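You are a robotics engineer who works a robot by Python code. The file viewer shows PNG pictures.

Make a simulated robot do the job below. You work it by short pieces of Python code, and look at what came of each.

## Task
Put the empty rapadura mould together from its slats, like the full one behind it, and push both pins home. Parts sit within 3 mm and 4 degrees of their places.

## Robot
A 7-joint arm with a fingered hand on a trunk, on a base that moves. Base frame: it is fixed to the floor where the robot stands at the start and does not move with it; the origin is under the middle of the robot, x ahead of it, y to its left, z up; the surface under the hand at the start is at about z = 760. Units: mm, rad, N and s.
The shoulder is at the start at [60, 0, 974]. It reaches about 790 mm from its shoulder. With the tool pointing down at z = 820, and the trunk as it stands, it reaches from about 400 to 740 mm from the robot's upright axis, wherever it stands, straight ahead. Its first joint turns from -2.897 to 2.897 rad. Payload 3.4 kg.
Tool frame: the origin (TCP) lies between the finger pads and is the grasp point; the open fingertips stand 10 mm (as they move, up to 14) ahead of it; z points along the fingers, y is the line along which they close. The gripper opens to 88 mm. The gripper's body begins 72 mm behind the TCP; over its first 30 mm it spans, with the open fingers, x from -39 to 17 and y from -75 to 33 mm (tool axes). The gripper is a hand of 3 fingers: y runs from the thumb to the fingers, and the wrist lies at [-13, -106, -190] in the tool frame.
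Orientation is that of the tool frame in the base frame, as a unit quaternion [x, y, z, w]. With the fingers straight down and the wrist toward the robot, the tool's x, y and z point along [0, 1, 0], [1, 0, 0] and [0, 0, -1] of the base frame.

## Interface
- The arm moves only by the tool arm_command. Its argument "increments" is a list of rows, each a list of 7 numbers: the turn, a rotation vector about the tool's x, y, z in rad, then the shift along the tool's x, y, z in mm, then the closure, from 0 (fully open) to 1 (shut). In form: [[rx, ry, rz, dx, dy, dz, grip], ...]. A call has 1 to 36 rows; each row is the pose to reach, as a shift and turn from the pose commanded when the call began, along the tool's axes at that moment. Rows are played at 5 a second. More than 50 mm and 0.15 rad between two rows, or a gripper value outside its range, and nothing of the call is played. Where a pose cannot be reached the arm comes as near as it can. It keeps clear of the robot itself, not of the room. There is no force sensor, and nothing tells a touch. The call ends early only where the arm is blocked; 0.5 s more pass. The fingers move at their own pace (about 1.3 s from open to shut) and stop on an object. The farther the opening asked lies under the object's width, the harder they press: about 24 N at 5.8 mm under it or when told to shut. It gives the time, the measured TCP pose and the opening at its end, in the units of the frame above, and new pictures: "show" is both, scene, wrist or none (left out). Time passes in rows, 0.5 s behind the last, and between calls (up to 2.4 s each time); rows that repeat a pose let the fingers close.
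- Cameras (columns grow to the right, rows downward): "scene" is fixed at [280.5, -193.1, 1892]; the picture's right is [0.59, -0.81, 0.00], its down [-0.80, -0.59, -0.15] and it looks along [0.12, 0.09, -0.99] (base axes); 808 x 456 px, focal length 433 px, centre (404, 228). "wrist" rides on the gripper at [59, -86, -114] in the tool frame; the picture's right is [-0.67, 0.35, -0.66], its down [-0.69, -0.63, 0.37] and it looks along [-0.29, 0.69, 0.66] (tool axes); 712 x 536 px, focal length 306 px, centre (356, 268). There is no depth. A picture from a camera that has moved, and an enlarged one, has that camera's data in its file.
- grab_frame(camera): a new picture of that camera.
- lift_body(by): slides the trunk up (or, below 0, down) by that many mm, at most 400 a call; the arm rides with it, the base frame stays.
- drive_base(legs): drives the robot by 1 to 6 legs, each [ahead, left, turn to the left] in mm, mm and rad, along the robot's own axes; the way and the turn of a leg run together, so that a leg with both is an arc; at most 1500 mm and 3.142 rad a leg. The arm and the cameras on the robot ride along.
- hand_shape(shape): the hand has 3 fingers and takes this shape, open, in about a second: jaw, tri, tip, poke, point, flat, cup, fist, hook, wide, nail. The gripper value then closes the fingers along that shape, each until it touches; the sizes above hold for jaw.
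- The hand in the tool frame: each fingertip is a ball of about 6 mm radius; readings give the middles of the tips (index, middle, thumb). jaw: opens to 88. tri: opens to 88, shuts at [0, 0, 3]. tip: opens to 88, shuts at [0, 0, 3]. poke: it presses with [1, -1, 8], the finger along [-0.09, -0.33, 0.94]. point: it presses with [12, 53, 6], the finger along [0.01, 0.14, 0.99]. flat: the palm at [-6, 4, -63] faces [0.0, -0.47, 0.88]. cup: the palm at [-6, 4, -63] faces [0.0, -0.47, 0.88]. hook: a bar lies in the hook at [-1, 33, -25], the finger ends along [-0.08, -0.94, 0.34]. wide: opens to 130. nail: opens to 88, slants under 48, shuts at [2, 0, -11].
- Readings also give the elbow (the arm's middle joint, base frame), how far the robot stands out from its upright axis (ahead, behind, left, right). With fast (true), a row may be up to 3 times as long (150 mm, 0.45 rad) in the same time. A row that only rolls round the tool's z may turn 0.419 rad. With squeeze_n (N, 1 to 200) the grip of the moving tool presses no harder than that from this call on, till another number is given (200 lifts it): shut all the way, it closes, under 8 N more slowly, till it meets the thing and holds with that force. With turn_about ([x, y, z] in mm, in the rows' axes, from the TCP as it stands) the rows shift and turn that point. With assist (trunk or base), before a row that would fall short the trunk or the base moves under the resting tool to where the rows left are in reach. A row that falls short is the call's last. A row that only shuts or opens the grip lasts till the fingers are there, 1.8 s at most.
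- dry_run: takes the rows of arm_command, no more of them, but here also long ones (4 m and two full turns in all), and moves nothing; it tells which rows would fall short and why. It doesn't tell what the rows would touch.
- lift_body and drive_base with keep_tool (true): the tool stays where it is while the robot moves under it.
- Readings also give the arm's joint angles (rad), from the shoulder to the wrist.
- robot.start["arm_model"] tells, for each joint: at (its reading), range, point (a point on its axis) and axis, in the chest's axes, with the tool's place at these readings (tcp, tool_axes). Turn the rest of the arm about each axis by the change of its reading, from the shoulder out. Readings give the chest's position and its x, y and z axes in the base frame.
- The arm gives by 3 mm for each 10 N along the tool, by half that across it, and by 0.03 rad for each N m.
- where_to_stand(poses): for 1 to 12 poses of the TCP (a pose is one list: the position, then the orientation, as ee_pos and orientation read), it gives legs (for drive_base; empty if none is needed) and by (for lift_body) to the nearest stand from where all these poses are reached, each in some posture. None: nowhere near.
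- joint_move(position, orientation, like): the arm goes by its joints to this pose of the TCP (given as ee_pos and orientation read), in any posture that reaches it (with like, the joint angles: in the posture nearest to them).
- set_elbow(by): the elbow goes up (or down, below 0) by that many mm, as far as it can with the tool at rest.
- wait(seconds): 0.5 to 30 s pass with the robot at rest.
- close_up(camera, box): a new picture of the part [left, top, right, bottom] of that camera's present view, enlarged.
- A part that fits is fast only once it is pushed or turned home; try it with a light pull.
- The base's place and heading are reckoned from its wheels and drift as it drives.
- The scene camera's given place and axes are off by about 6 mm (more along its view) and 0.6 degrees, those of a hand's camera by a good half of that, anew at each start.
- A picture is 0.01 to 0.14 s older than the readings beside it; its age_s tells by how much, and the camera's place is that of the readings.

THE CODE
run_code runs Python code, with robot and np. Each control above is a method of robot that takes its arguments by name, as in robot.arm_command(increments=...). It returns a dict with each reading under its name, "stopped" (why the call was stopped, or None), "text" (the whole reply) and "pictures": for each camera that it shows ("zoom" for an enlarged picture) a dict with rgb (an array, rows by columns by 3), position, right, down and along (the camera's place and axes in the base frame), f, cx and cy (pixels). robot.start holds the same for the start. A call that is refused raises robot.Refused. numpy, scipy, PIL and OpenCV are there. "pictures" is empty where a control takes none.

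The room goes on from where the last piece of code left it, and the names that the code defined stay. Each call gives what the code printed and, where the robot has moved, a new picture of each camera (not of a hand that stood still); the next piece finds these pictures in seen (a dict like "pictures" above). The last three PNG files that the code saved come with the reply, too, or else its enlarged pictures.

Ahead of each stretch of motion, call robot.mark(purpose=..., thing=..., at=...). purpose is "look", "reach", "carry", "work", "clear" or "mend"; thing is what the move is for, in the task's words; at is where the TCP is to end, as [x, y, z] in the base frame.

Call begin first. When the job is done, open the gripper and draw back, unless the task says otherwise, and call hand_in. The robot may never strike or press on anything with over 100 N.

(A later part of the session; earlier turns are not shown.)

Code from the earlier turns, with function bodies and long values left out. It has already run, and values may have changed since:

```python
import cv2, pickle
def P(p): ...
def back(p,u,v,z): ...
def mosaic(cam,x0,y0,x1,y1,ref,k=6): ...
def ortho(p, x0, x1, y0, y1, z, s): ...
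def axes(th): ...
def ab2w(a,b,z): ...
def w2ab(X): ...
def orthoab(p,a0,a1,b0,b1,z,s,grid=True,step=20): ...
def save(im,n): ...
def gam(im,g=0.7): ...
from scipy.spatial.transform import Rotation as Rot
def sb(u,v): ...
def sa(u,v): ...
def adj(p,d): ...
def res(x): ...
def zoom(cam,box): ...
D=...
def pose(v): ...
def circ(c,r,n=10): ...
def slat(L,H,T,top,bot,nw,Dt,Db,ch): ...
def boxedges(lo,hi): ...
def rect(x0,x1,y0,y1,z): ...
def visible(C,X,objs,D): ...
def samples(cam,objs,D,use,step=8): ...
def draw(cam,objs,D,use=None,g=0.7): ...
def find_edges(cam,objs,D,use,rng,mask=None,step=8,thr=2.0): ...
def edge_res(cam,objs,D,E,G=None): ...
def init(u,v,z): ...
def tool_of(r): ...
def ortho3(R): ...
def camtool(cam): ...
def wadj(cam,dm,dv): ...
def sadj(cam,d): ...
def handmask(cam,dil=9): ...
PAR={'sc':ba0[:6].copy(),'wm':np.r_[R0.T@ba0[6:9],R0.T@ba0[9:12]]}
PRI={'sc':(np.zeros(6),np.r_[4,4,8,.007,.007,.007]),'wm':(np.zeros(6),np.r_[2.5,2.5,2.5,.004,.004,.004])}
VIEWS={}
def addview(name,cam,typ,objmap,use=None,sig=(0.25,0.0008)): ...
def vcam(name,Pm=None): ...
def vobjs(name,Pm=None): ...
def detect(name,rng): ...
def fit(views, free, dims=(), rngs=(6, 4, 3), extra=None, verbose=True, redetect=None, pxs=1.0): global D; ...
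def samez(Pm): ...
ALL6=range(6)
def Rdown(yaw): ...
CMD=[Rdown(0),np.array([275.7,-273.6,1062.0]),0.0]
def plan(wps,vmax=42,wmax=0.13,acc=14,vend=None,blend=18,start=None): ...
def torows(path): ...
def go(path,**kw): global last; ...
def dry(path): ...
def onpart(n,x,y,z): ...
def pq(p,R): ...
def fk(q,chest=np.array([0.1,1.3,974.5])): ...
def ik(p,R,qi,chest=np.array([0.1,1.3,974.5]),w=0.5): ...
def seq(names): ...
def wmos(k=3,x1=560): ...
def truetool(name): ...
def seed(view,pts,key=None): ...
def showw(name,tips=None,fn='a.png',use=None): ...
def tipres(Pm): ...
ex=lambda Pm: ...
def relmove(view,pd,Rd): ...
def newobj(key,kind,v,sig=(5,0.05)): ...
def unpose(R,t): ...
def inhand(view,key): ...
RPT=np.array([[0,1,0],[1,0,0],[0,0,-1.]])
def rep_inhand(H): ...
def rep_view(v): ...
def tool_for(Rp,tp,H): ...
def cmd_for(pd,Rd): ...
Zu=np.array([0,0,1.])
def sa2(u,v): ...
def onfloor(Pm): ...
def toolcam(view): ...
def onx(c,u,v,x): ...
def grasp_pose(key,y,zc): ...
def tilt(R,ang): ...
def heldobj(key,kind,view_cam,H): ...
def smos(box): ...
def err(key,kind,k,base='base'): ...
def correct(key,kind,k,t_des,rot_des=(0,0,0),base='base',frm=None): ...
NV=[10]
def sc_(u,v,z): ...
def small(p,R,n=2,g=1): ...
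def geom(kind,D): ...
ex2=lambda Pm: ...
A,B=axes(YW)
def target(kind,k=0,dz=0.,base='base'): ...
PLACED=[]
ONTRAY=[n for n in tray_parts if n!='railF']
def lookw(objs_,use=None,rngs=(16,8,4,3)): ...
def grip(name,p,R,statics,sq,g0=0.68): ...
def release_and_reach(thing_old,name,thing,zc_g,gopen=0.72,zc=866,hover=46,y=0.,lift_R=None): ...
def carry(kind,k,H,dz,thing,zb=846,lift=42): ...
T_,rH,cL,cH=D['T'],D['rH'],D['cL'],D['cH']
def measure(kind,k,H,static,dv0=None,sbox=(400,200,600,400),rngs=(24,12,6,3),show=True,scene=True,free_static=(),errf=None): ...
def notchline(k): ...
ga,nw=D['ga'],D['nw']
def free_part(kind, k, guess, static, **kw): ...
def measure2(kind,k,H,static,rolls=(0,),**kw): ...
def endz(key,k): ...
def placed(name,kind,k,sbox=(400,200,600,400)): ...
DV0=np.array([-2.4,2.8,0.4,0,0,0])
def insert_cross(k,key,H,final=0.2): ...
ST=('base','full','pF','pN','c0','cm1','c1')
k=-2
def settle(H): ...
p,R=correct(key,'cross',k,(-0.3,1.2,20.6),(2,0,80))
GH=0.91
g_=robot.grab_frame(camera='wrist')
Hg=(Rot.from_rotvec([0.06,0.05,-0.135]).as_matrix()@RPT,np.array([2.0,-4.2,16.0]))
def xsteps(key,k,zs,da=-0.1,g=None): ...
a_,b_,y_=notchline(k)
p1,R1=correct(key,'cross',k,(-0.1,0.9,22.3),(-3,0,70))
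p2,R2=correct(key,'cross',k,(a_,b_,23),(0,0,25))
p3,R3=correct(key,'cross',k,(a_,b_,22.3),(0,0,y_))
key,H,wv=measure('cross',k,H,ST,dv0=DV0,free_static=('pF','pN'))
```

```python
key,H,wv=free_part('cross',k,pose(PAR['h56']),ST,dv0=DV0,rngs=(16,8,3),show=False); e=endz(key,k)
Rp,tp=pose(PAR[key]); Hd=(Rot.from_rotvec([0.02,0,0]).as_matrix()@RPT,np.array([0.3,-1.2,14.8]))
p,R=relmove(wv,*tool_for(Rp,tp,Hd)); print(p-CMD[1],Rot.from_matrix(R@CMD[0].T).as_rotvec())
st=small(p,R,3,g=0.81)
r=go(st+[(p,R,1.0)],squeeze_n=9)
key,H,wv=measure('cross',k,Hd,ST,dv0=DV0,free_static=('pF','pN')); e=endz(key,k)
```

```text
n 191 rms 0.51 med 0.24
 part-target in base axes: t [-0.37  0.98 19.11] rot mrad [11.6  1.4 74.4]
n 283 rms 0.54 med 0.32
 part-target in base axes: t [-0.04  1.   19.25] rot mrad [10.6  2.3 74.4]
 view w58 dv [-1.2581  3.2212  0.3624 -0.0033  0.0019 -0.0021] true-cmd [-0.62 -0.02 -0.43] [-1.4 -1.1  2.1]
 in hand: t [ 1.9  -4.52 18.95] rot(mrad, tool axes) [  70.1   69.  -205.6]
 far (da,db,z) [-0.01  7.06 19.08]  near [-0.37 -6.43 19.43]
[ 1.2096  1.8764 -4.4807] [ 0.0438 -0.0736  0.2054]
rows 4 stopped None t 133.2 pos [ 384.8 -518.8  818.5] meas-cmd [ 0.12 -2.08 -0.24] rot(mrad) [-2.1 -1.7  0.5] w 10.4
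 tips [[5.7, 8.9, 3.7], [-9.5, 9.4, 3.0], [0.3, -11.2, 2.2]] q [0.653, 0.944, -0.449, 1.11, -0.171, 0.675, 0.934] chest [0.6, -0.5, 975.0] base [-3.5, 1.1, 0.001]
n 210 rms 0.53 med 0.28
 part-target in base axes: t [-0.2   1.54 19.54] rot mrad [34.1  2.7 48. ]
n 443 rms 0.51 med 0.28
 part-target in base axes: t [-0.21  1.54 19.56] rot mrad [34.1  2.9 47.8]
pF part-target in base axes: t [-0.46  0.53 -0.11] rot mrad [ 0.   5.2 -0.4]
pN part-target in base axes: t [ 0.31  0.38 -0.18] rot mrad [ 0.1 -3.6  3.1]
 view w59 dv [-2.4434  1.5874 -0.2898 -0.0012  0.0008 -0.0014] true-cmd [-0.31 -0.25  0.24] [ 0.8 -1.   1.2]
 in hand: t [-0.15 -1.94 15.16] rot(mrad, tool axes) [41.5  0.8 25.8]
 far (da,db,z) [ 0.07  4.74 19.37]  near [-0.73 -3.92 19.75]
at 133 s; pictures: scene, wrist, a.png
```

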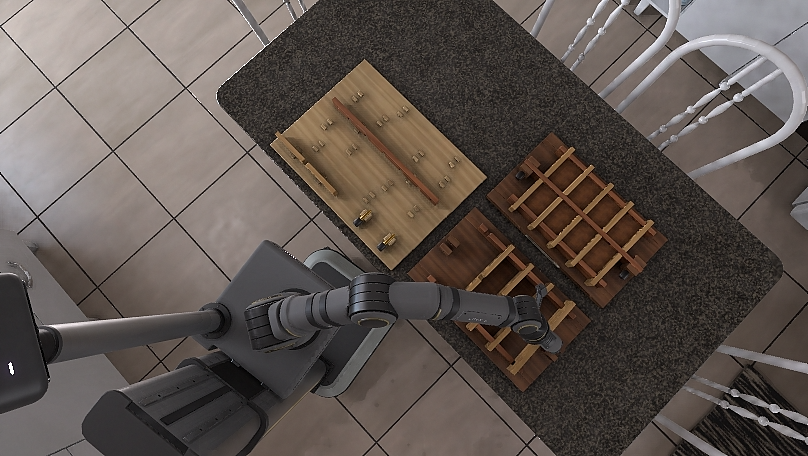

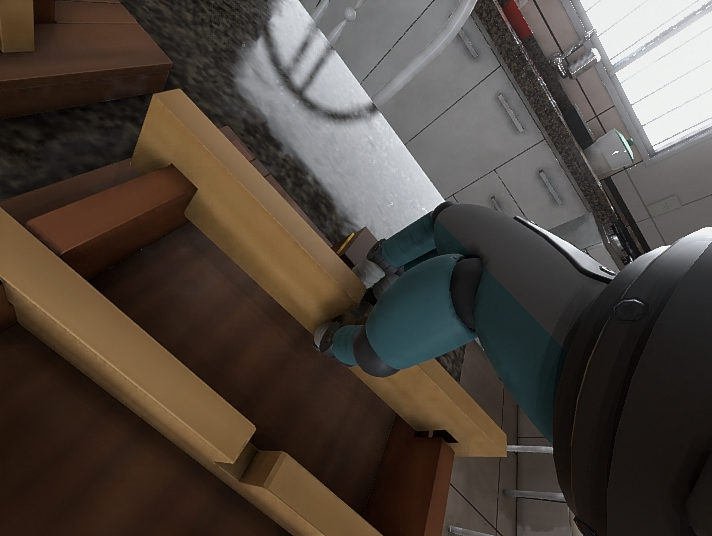

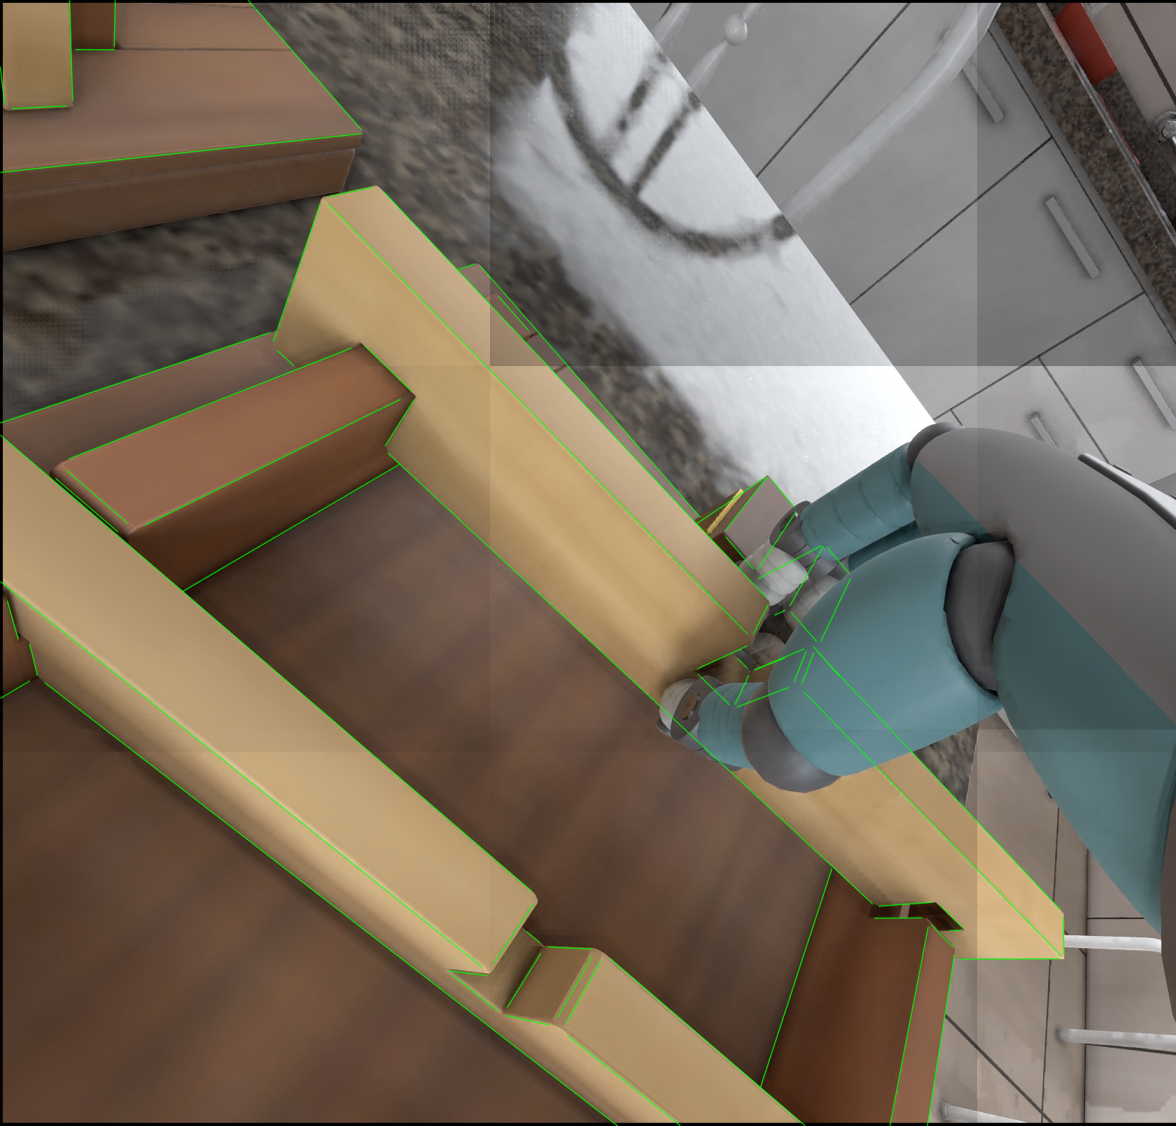

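```python
a_,b_,y_=notchline(k); print(a_,b_,y_)
p1,R1=correct(key,'cross',k,(-0.1,1.0,21),(15,0,28)); p3,R3=correct(key,'cross',k,(a_-0.1,b_,20.8),(0,0,y_))
r=go([(p1,R1,1),(p3,R3,1)])
key,H,wv=measure('cross',k,H,ST,dv0=DV0,free_static=('pF','pN')); e=endz(key,k)
```

```text
0.12511201333722255 0.45489858228502555 0.8054512457581632
rows 2 stopped None t 134.0 pos [ 385.3 -518.6  820.3] meas-cmd [ 0.6  -1.26  0.27] rot(mrad) [-0.  -1.2  1.5] w 9.2
 tips [[5.7, 8.9, 3.7], [-9.5, 9.4, 3.0], [0.3, -11.2, 2.2]] q [0.609, 0.956, -0.499, 1.117, -0.19, 0.677, 1.016] chest [0.6, -0.4, 975.0] base [-3.5, 1.1, 0.001]
n 206 rms 0.51 med 0.26
 part-target in base axes: t [-0.    0.79 20.56] rot mrad [ 0.5 13.9  8.2]
n 435 rms 0.54 med 0.32
 part-target in base axes: t [-0.04  0.78 20.62] rot mrad [ 1.1 12.6 10.2]
pF part-target in base axes: t [-0.36  0.58  0.01] rot mrad [-0.   2.8 -0.8]
pN part-target in base axes: t [ 0.07  0.32 -0.16] rot mrad [0.1 2.4 1. ]
 view w60 dv [-0.8016  1.9628  0.7147 -0.0009 -0.0003  0.0008] true-cmd [-0.2  -0.13  0.44] [1.9 0.3 5.1]
 in hand: t [-0.29 -2.15 15.53] rot(mrad, tool axes) [ 41.9 -10.3  20.1]
 far (da,db,z) [ 0.34  1.11 19.46]  near [-0.29 -0.5  21.78]
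at 134 s; pictures: scene, wrist, a.png
```

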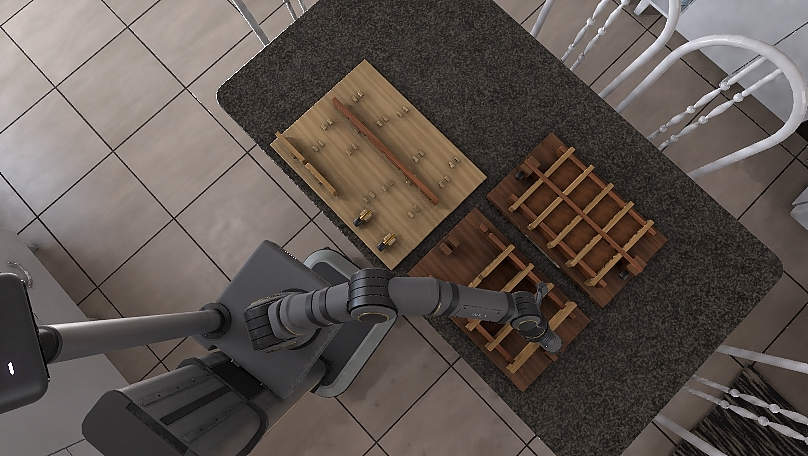

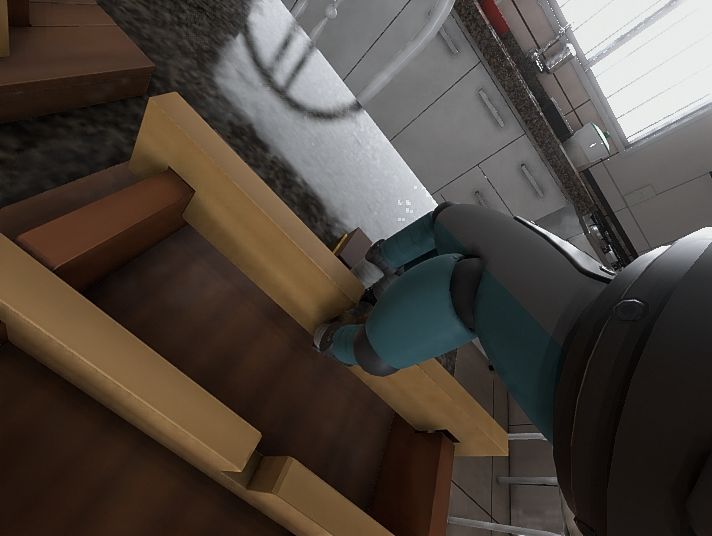

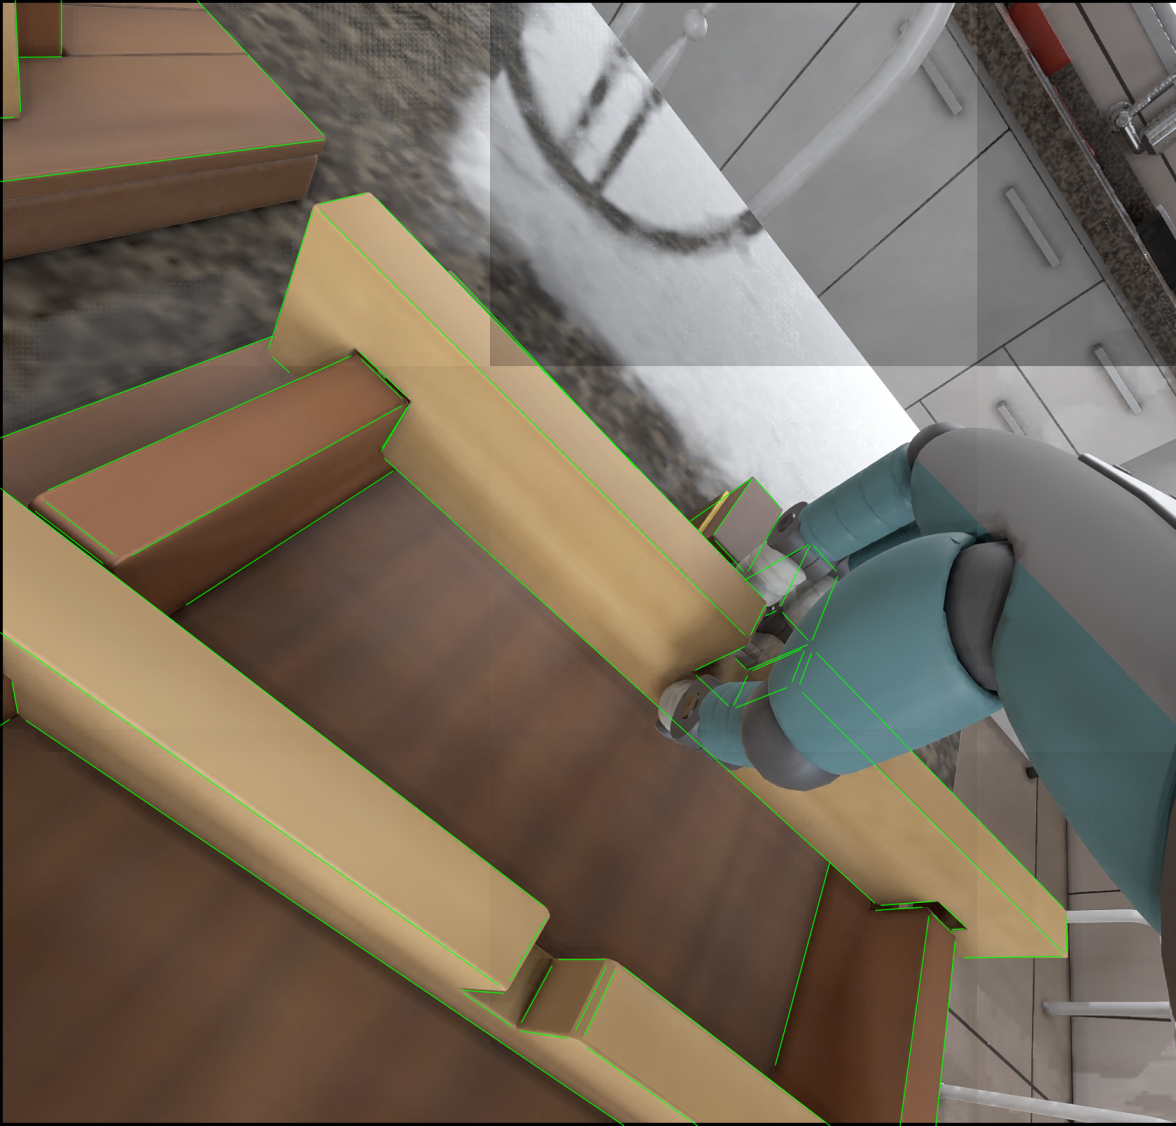

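```python
a_,b_,y_=notchline(k)
r=go([correct(key,'cross',k,(a_-0.1,b_,z),(0,pt,y_))+(1,) for z,pt in((20.2,10),(18,6),(15,0))])
key,H,wv=measure('cross',k,H,ST,dv0=DV0,free_static=('pF','pN')); e=endz(key,k)
```

```text
rows 3 stopped None t 135.0 pos [ 385.5 -518.9  817.3] meas-cmd [ 1.16 -1.3   2.88] rot(mrad) [ 0.3 -0.9  4.5] w 9.0
 tips [[5.7, 8.9, 3.7], [-9.5, 9.4, 3.0], [0.3, -11.2, 2.2]] q [0.606, 0.963, -0.503, 1.126, -0.185, 0.66, 1.033] chest [0.5, -0.2, 975.0] base [-3.5, 1.1, 0.001]
n 204 rms 0.5 med 0.32
 part-target in base axes: t [-0.01  0.59 15.61] rot mrad [-3.9 13.5 -0.2]
n 430 rms 0.53 med 0.31
 part-target in base axes: t [-0.02  0.56 15.6 ] rot mrad [-5.3 13.5 -0.4]
pF part-target in base axes: t [-0.1   0.56 -0.1 ] rot mrad [ 0.  -2.9 -0.8]
pN part-target in base axes: t [-0.09  0.28 -0.22] rot mrad [0.1 5.9 0.7]
 view w61 dv [-0.8369  3.3568  0.1941  0.0009 -0.0001  0.0008] true-cmd [ 0.04 -0.2   1.  ] [ 0.8 -0.7  3.2]
 in hand: t [-0.42 -2.31 15.48] rot(mrad, tool axes) [ 37.5 -24.9  19.7]
 far (da,db,z) [ 0.27  0.07 14.36]  near [-0.16  0.44 16.84]
at 135 s; pictures: scene, wrist, a.png
```

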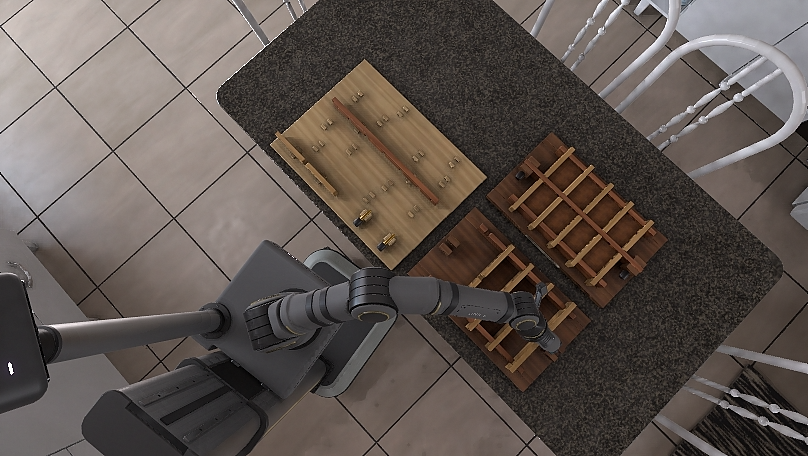

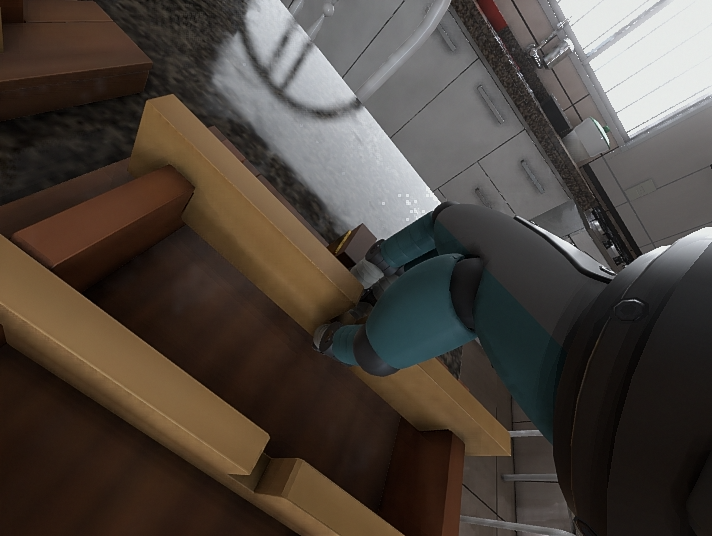

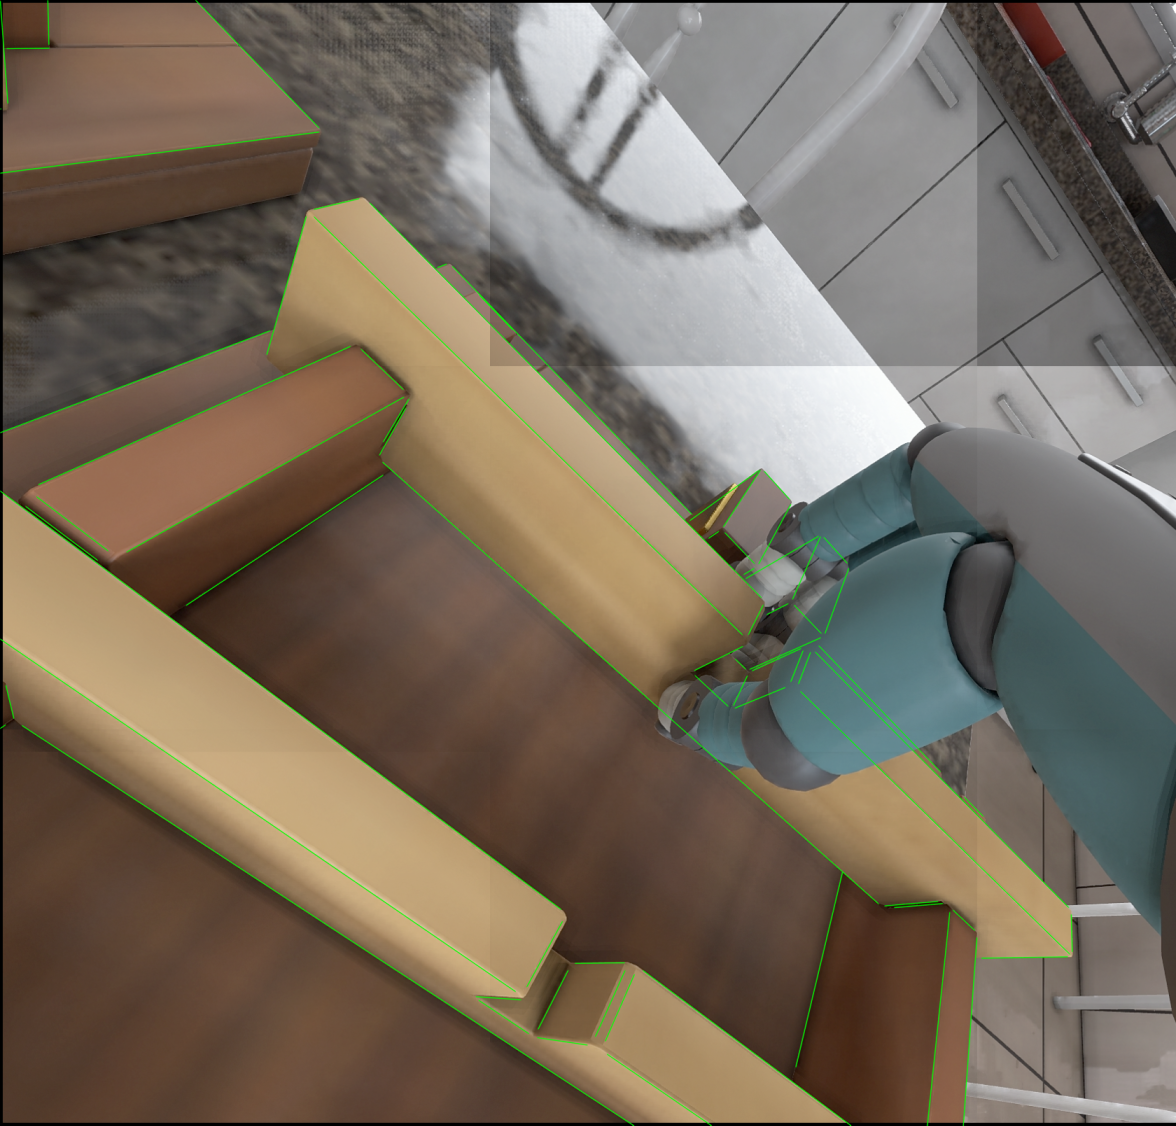

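```python
robot.mark(purpose='carry',thing='cross slat',at=[float(x) for x in CMD[1]-3*Zu])
a_,b_,y_=notchline(k)
p,R=correct(key,'cross',k,(a_-0.1,b_,12.8),(0,0,y_))
go([((CMD[1]+p)/2,R,1),(p,R,1)])
robot.mark(purpose='clear',thing='cross slat',at=[float(x) for x in p+45*Zu])
go([(p+1.2*B,R,0.83)])
key,H,wv=free_part('cross',k,target('cross',k,0.3),ST,dv0=DV0,free_static=('pF','pN')); e=endz(key,k)
```

```text
rows 2 stopped None t 135.8 pos [ 386.3 -518.2  814.9] meas-cmd [ 2.33 -0.44  3.29] rot(mrad) [-1.7  1.1  0.8] w 7.9
 tips [[5.7, 8.9, 3.7], [-9.4, 9.4, 2.5], [0.3, -11.2, 2.2]] q [0.611, 0.958, -0.499, 1.136, -0.178, 0.648, 1.031] chest [0.4, 0.1, 975.1] base [-3.5, 1.1, 0.001]
rows 1 stopped None t 136.6 pos [ 384.5 -516.3  814.1] meas-cmd [0.33 0.28 2.49] rot(mrad) [-1.7  1.1  0.8] w 11.4
 tips [[5.9, 10.6, 2.9], [-9.3, 10.1, 3.5], [-0.4, -14.1, 3.1]] q [0.606, 0.955, -0.501, 1.145, -0.18, 0.642, 1.037] chest [0.4, 0.1, 975.0] base [-3.5, 1.1, 0.001]
n 184 rms 0.55 med 0.28
 part-target in base axes: t [ 1.03 -0.9   7.46] rot mrad [-86.7  -2.4   4.7]
n 369 rms 0.6 med 0.34
 part-target in base axes: t [ 0.63 -0.49  8.14] rot mrad [-94.4  -3.8   5.7]
pF part-target in base axes: t [-0.26  0.59 -0.21] rot mrad [ 0.2  0.7 -0.9]
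pN part-target in base axes: t [ 0.    0.32 -0.21] rot mrad [0.1 3.6 0.7]
 view w62 dv [-0.642   2.4617  0.8467 -0.0001 -0.0006 -0.001 ] true-cmd [-0.43  0.21  2.28] [-0.1  1.1 -0.1]
 in hand: t [ 0.72 -0.1  21.53] rot(mrad, tool axes) [-55.7 -20.2  11.2]
 far (da,db,z) [0.98 1.35 8.47]  near [0.43 0.54 7.82]
at 137 s; pictures: scene, wrist, a.png
```

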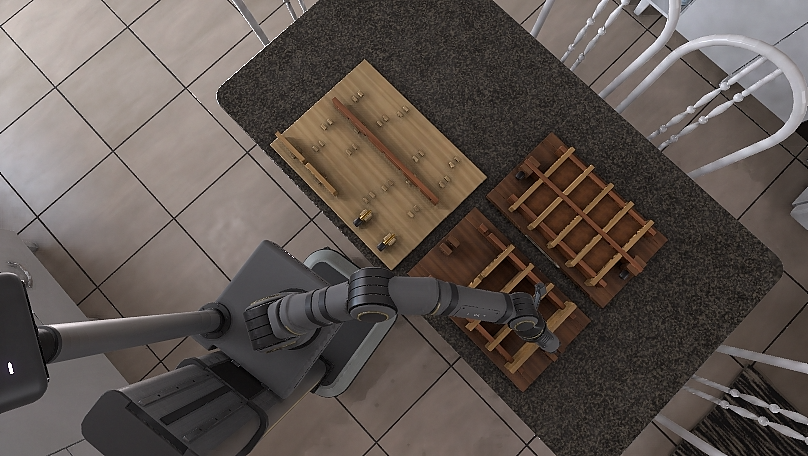

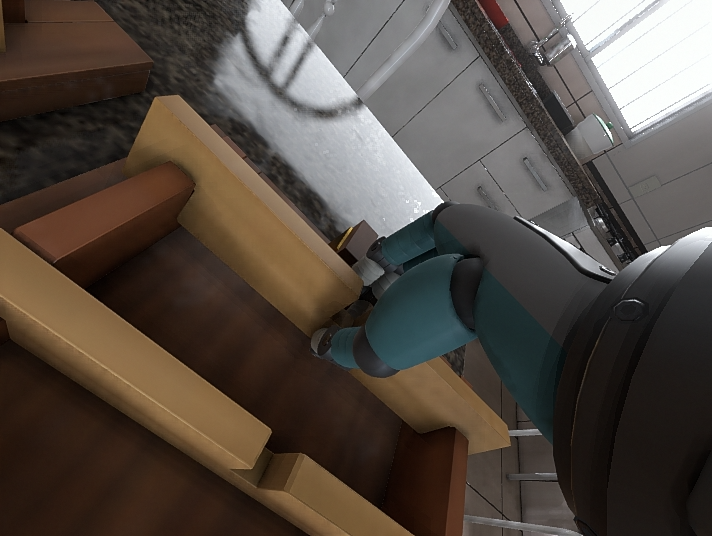

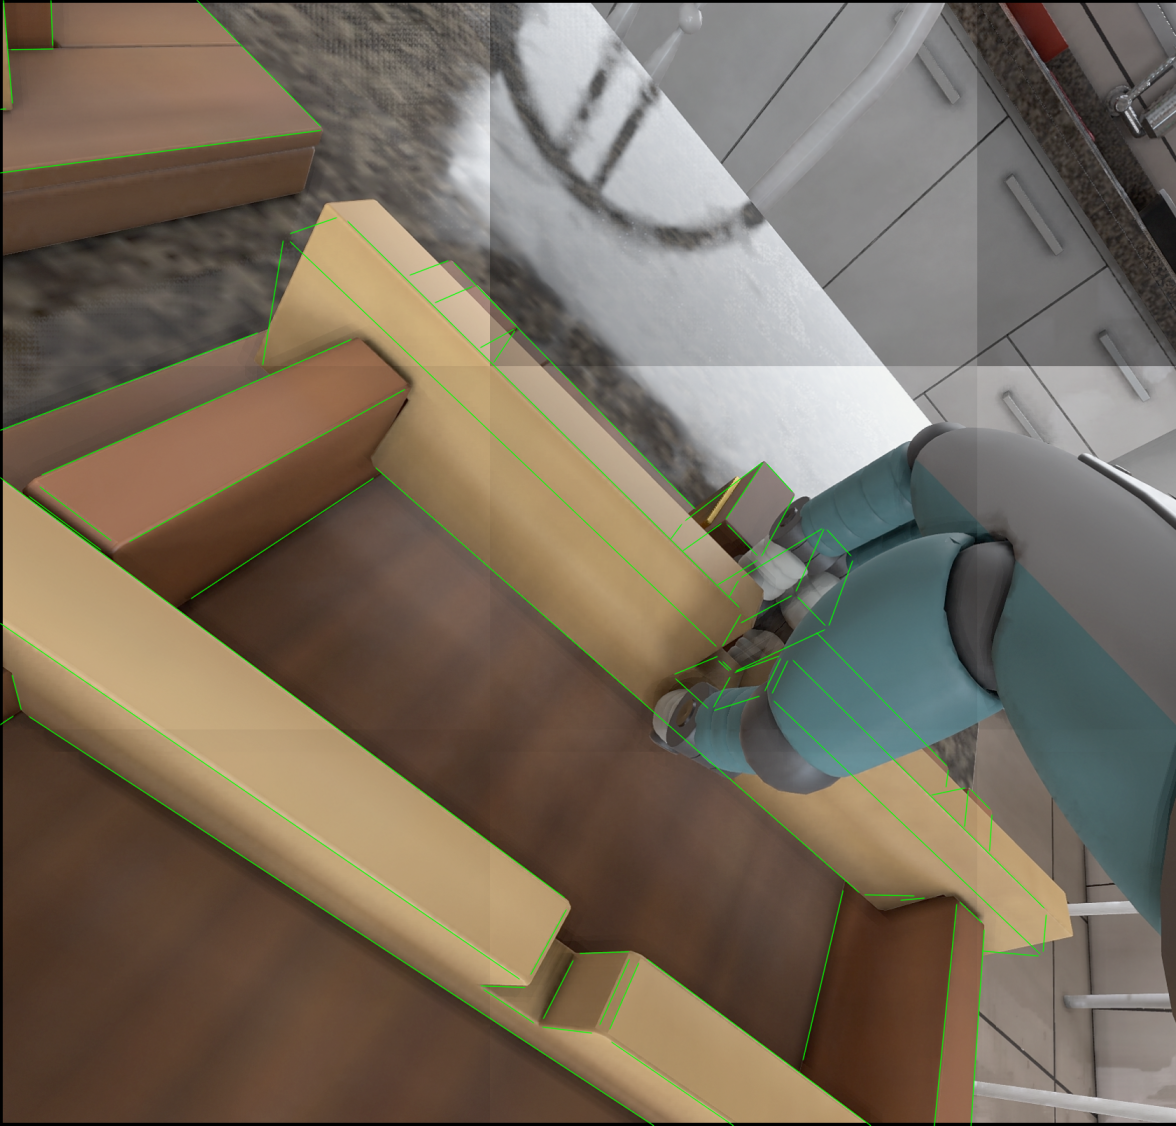

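```python
svn=f's{NV[0]}_'; k_=1/0.7
seed(wv,[(key,(-T_/2,cL/2,cH),(327*k_,202*k_)),(key,(T_/2,cL/2,cH),(374*k_,200*k_)),(key,(-T_/2,cL/2,0),(257*k_,360*k_)),(key,(-T_/2,ga-nw/2,0),(374*k_,463*k_)),
   (key,(-T_/2,-cL/2,cH),(1073*k_,936*k_)),(key,(T_/2,-cL/2,cH),(1066*k_,893*k_))],key=key)
PRI[key]=(PAR[key].copy(),PRI[key][1])
fit([wv,svn],{'v_'+wv:ALL6,key:ALL6,'pF':ALL6,'pN':ALL6},rngs=(8,4,3)); err(key,'cross',k); endz(key,k); rep_view(wv); rep_inhand(inhand(wv,key))
showw(wv,last['fingertips']); save(cv2.resize(gam(VIEWS[svn]['cam']['rgb'])[600:1100,600:1150],None,fx=2,fy=2,interpolation=cv2.INTER_CUBIC),'b.png')
```

```text
[ 383.7967 -513.0886  798.627     0.0044    0.1366   -1.7287] [-1.7  3.8  3.6 -2.5 -0.7  0.2 -1.8 -1.8  0.6  0.7 -0.  -1. ]
n 433 rms 0.55 med 0.32
 part-target in base axes: t [-0.17  4.31 13.9 ] rot mrad [173.9   5.7  -0.9]
 far (da,db,z) [ 0.24  0.25 13.37]  near [-0.36  0.58 14.43]
 view w62 dv [-0.6168  2.4562  0.8438 -0.0002 -0.0004 -0.0011] true-cmd [-0.41  0.2   2.28] [-0.2  1.3 -0.2]
 in hand: t [ 0.13 -4.69 15.57] rot(mrad, tool axes) [212.7 -27.2  20.6]
at 137 s; pictures: a.png, b.png
```

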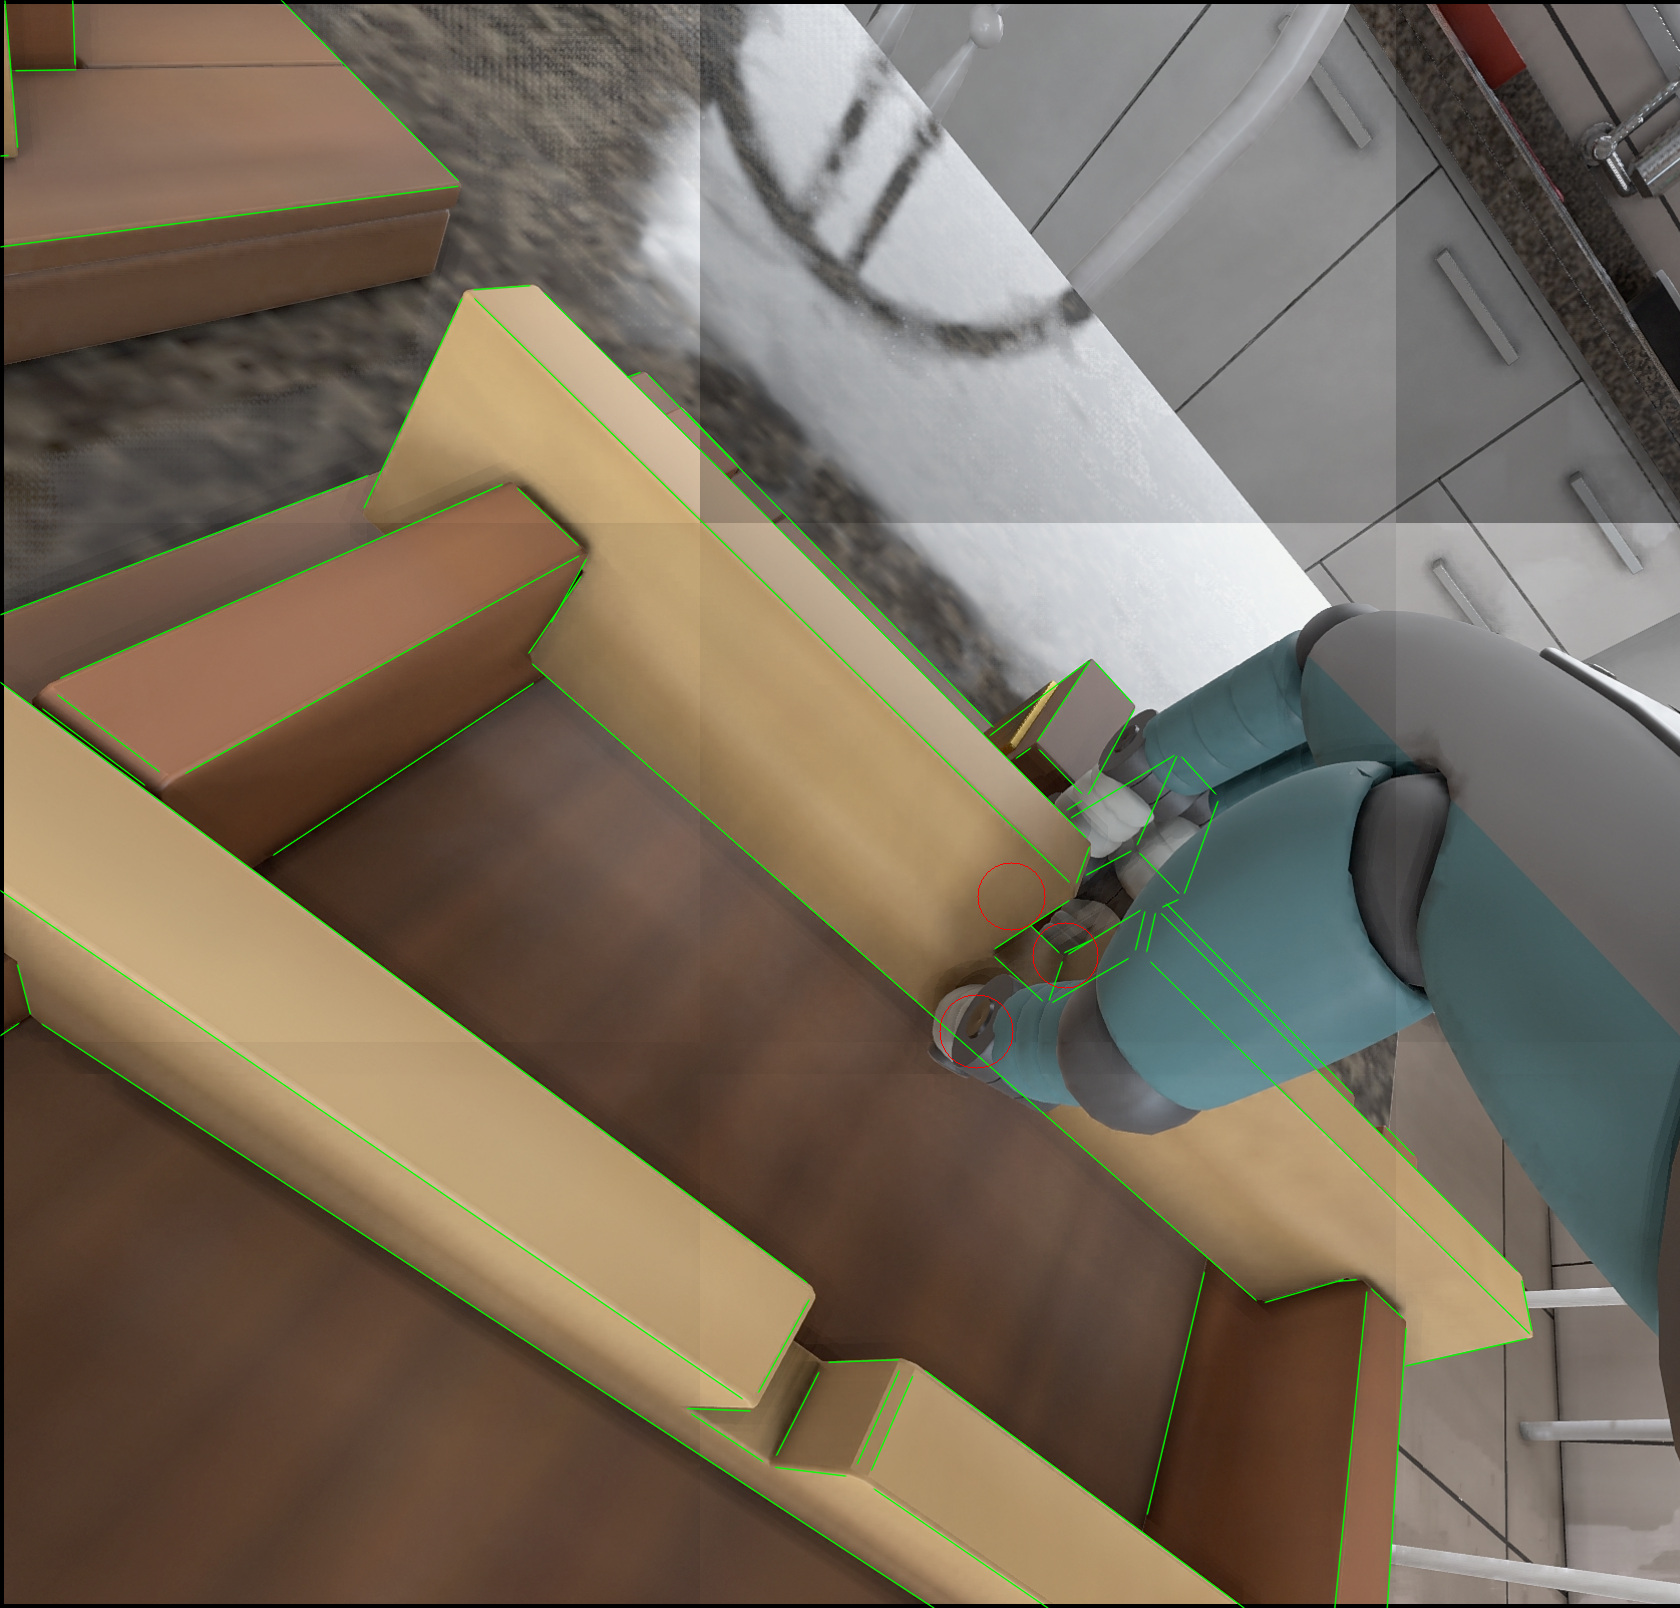

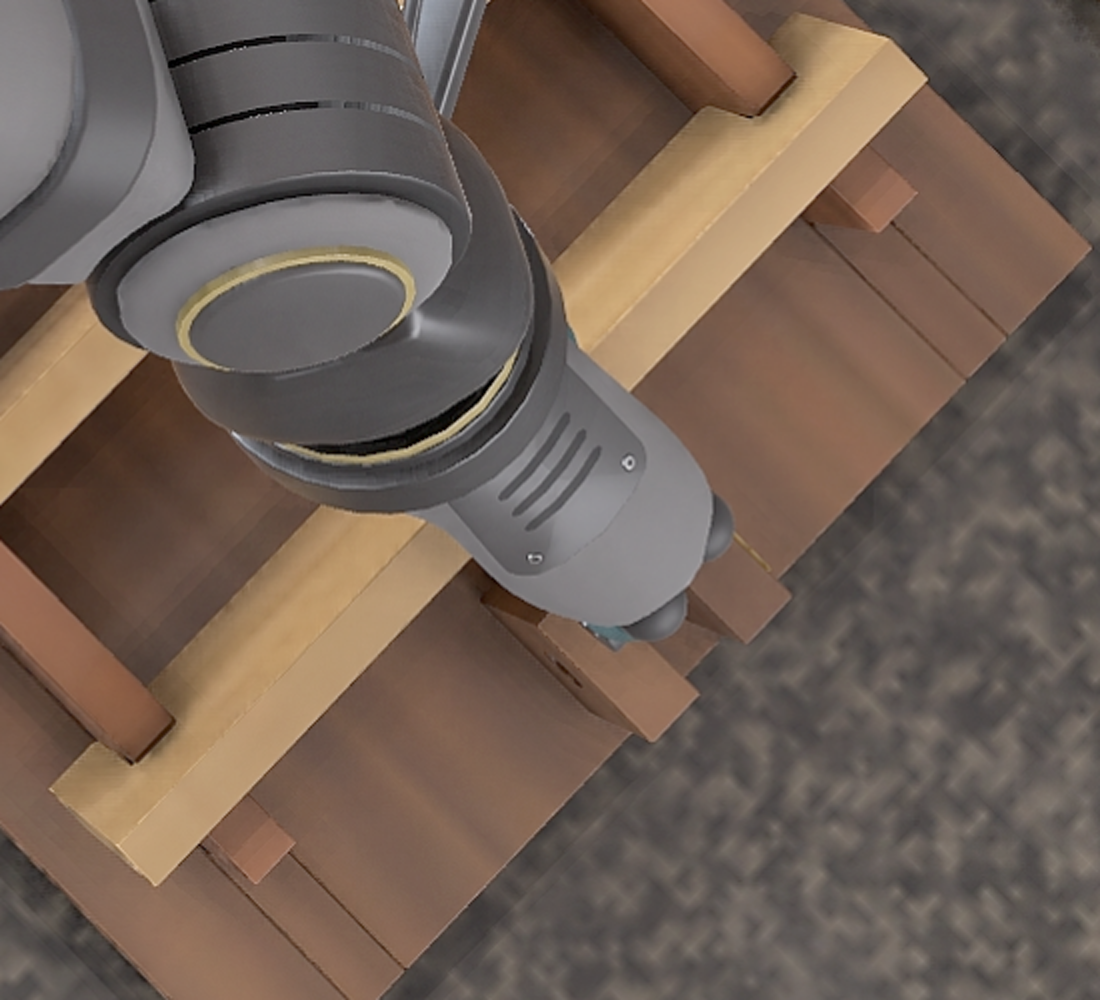

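```python
p0=CMD[1].copy(); R=CMD[0]
robot.mark(purpose='mend',thing='cross slat',at=[float(x) for x in p0+25*Zu+3*B])
r=go([(p0+5*Zu,R,0.83),(p0+13*Zu+0.3*B,R,0.83),(p0+21*Zu+1.5*B,R,0.83),(p0+24*Zu+3.2*B,R,0.83)])
key,H,wv=free_part('cross',k,target('cross',k,0.3),ST,dv0=DV0,free_static=('pF','pN')); e=endz(key,k)
```

```text
rows 4 stopped None t 138.0 pos [ 383.5 -514.1  836. ] meas-cmd [-1.21 -0.68  0.39] rot(mrad) [ 0.4  0.9 -1.1] w 15.4
 tips [[6.8, 12.7, 2.9], [-8.7, 13.5, 2.9], [-0.4, -14.1, 3.1]] q [0.6, 0.906, -0.499, 1.152, -0.18, 0.682, 1.012] chest [0.5, -0.4, 975.0] base [-3.5, 1.1, 0.001]
n 274 rms 0.55 med 0.38
 part-target in base axes: t [-0.18 -0.9  -0.23] rot mrad [-36.1   0.1  -1.3]
n 512 rms 0.54 med 0.3
 part-target in base axes: t [-0.13 -0.91 -0.22] rot mrad [-35.6  -0.2  -0.7]
pF part-target in base axes: t [0.02 0.23 0.03] rot mrad [-0.  -5.3 -0.4]
pN part-target in base axes: t [ 0.08  0.32 -0.13] rot mrad [-0.1  0.7  1.8]
 view w63 dv [-2.2159  2.5946 -0.6736 -0.0009 -0.0011 -0.0005] true-cmd [-1.    0.48  0.19] [ 4.8  0.5 -0.4]
 in hand: t [-0.17  2.77 51.9 ] rot(mrad, tool axes) [ -1.9 -23.1  18. ]
 far (da,db,z) [ 0.04 -0.49 -0.19]  near [-0.48 -0.45 -0.24]
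at 138 s; pictures: scene, wrist, a.png
```

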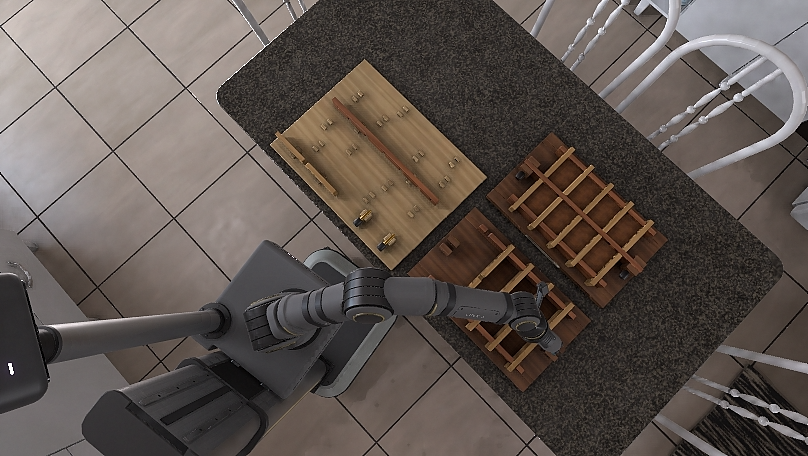

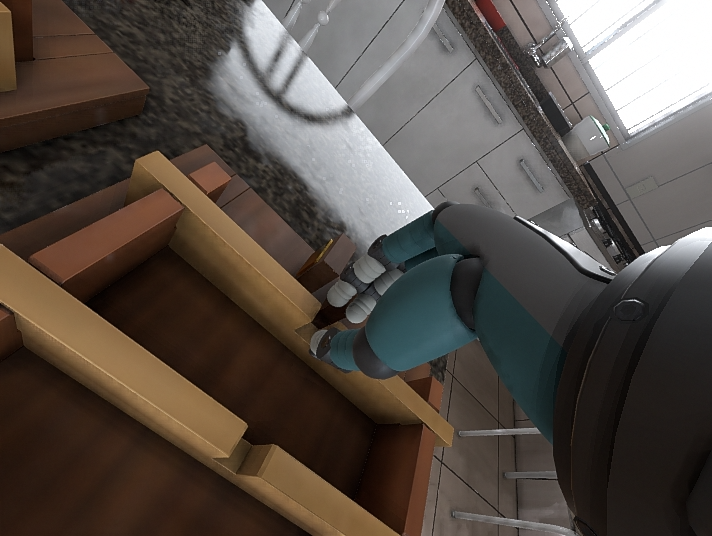

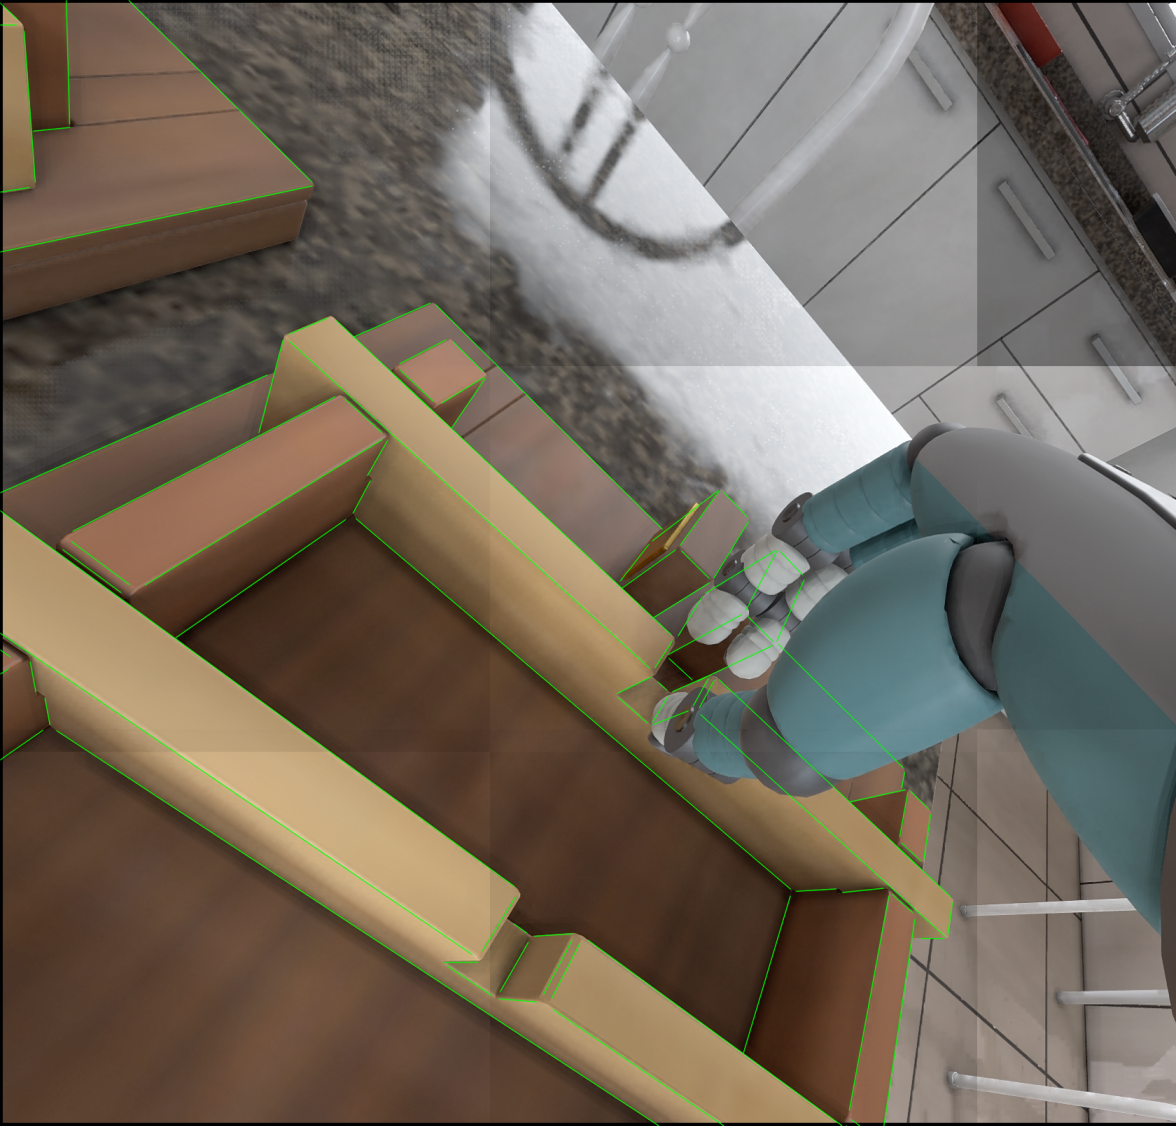

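```python
def reach(name,thing,zc_g,zc=866,hover=46,y=0.,g=0.64):
    p0=CMD[1].copy()
    gd,Rg=grasp_pose(name,y,zc_g); p,R=cmd_for(gd,Rg); pre=p+hover*Zu
    path=plan([(np.r_[p0[:2],zc],CMD[0],min(CMD[2],0.78)),(np.r_[p[:2],zc],R,g),(pre,R,g)],blend=[20,24],vmax=46,wmax=0.14)
    d=robot.dry_run(increments=torows(path))
    if 'every row' not in d['text']: print(d['text']); return None
    robot.mark(purpose='reach',thing=thing,at=[float(x) for x in p])
    return go(path)
BIAS=[np.array([0.0,-0.8,0.3]),np.array([-0.001,0.001,0.0])]
r=reach('s6','cross slat',13,zc=870)
def placed(name,kind,k,sbox=(400,200,600,400)):
    newobj(name,kind,unpose(*target(kind,k)))
    PRI[name]=(PRI[name][0],np.r_[0.8,0.8,0.5,0.003,0.03,0.006])
    NV[0]+=1; sv=f'sp{NV[0]}'; b0=PAR['base'].copy()
    if name not in [p_[0] for p_ in PLACED]: PLACED.append((name,kind,k))
    names=[p_[0] for p_ in PLACED]
    addview(sv,smos(list(sbox)),'s',['base']+names)
    fr={n:ALL6 for n in names}; fr['base']=[0,1,5]
    fit([sv],fr,rngs=(6,3)); print(' base moved',(PAR['base']-b0).round(4))
    for n,kd,kk in PLACED: print(n,end=''); err(n,kd,kk)
    save(draw(vcam(sv),vobjs(sv),D),'b.png')
    return sv
sv=placed('cm2','cross',-2)
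wv=lookw(ONTRAY)
gd,Rg=grasp_pose('s6',0,13); p,R=relmove(wv,gd-0.8*A,Rg); print(p-CMD[1])
```

```text
rows 21 stopped None t 143.5 pos [397.4 224.6 833.9] meas-cmd [ 2.82 -2.46  0.91] rot(mrad) [ 2.9 -3.6  1.6] w 30.8
 tips [[5.4, 21.4, 2.4], [-8.3, 22.1, 4.8], [-0.4, -22.4, 1.2]] q [-0.738, 0.195, 0.049, 2.178, -1.031, 0.618, 1.777] chest [-0.9, 1.1, 974.0] base [-3.5, 1.1, 0.001]
n 907 rms 0.47 med 0.24
 base moved [ 0.0029 -0.0264  0.      0.      0.      0.0001]
pF part-target in base axes: t [0.06 0.31 0.09] rot mrad [ 0.  -5.6 -0.1]
pN part-target in base axes: t [0.65 0.37 0.  ] rot mrad [  0.  -12.3   2.1]
c0 part-target in base axes: t [-0.33  0.61 -0.05] rot mrad [ 0.1  0.1 -0.4]
cm1 part-target in base axes: t [-0.23  0.5  -0.01] rot mrad [-1.7  0.5  0.2]
c1 part-target in base axes: t [-0.51  0.41 -0.01] rot mrad [ 0.4 -0.2 -0.6]
cm2 part-target in base axes: t [-0.13 -0.76  0.03] rot mrad [-34.8   0.2  -0.6]
n 145 rms 0.67 med 0.46
 view w65 dv [-1.4854  1.5492  0.856  -0.0003  0.0003  0.0003] true-cmd [ 1.53 -0.79 -0.41] [0.6 1.  2.5]
[ -2.3153   0.1224 -45.2904]
at 144 s; pictures: scene, wrist, b.png
```

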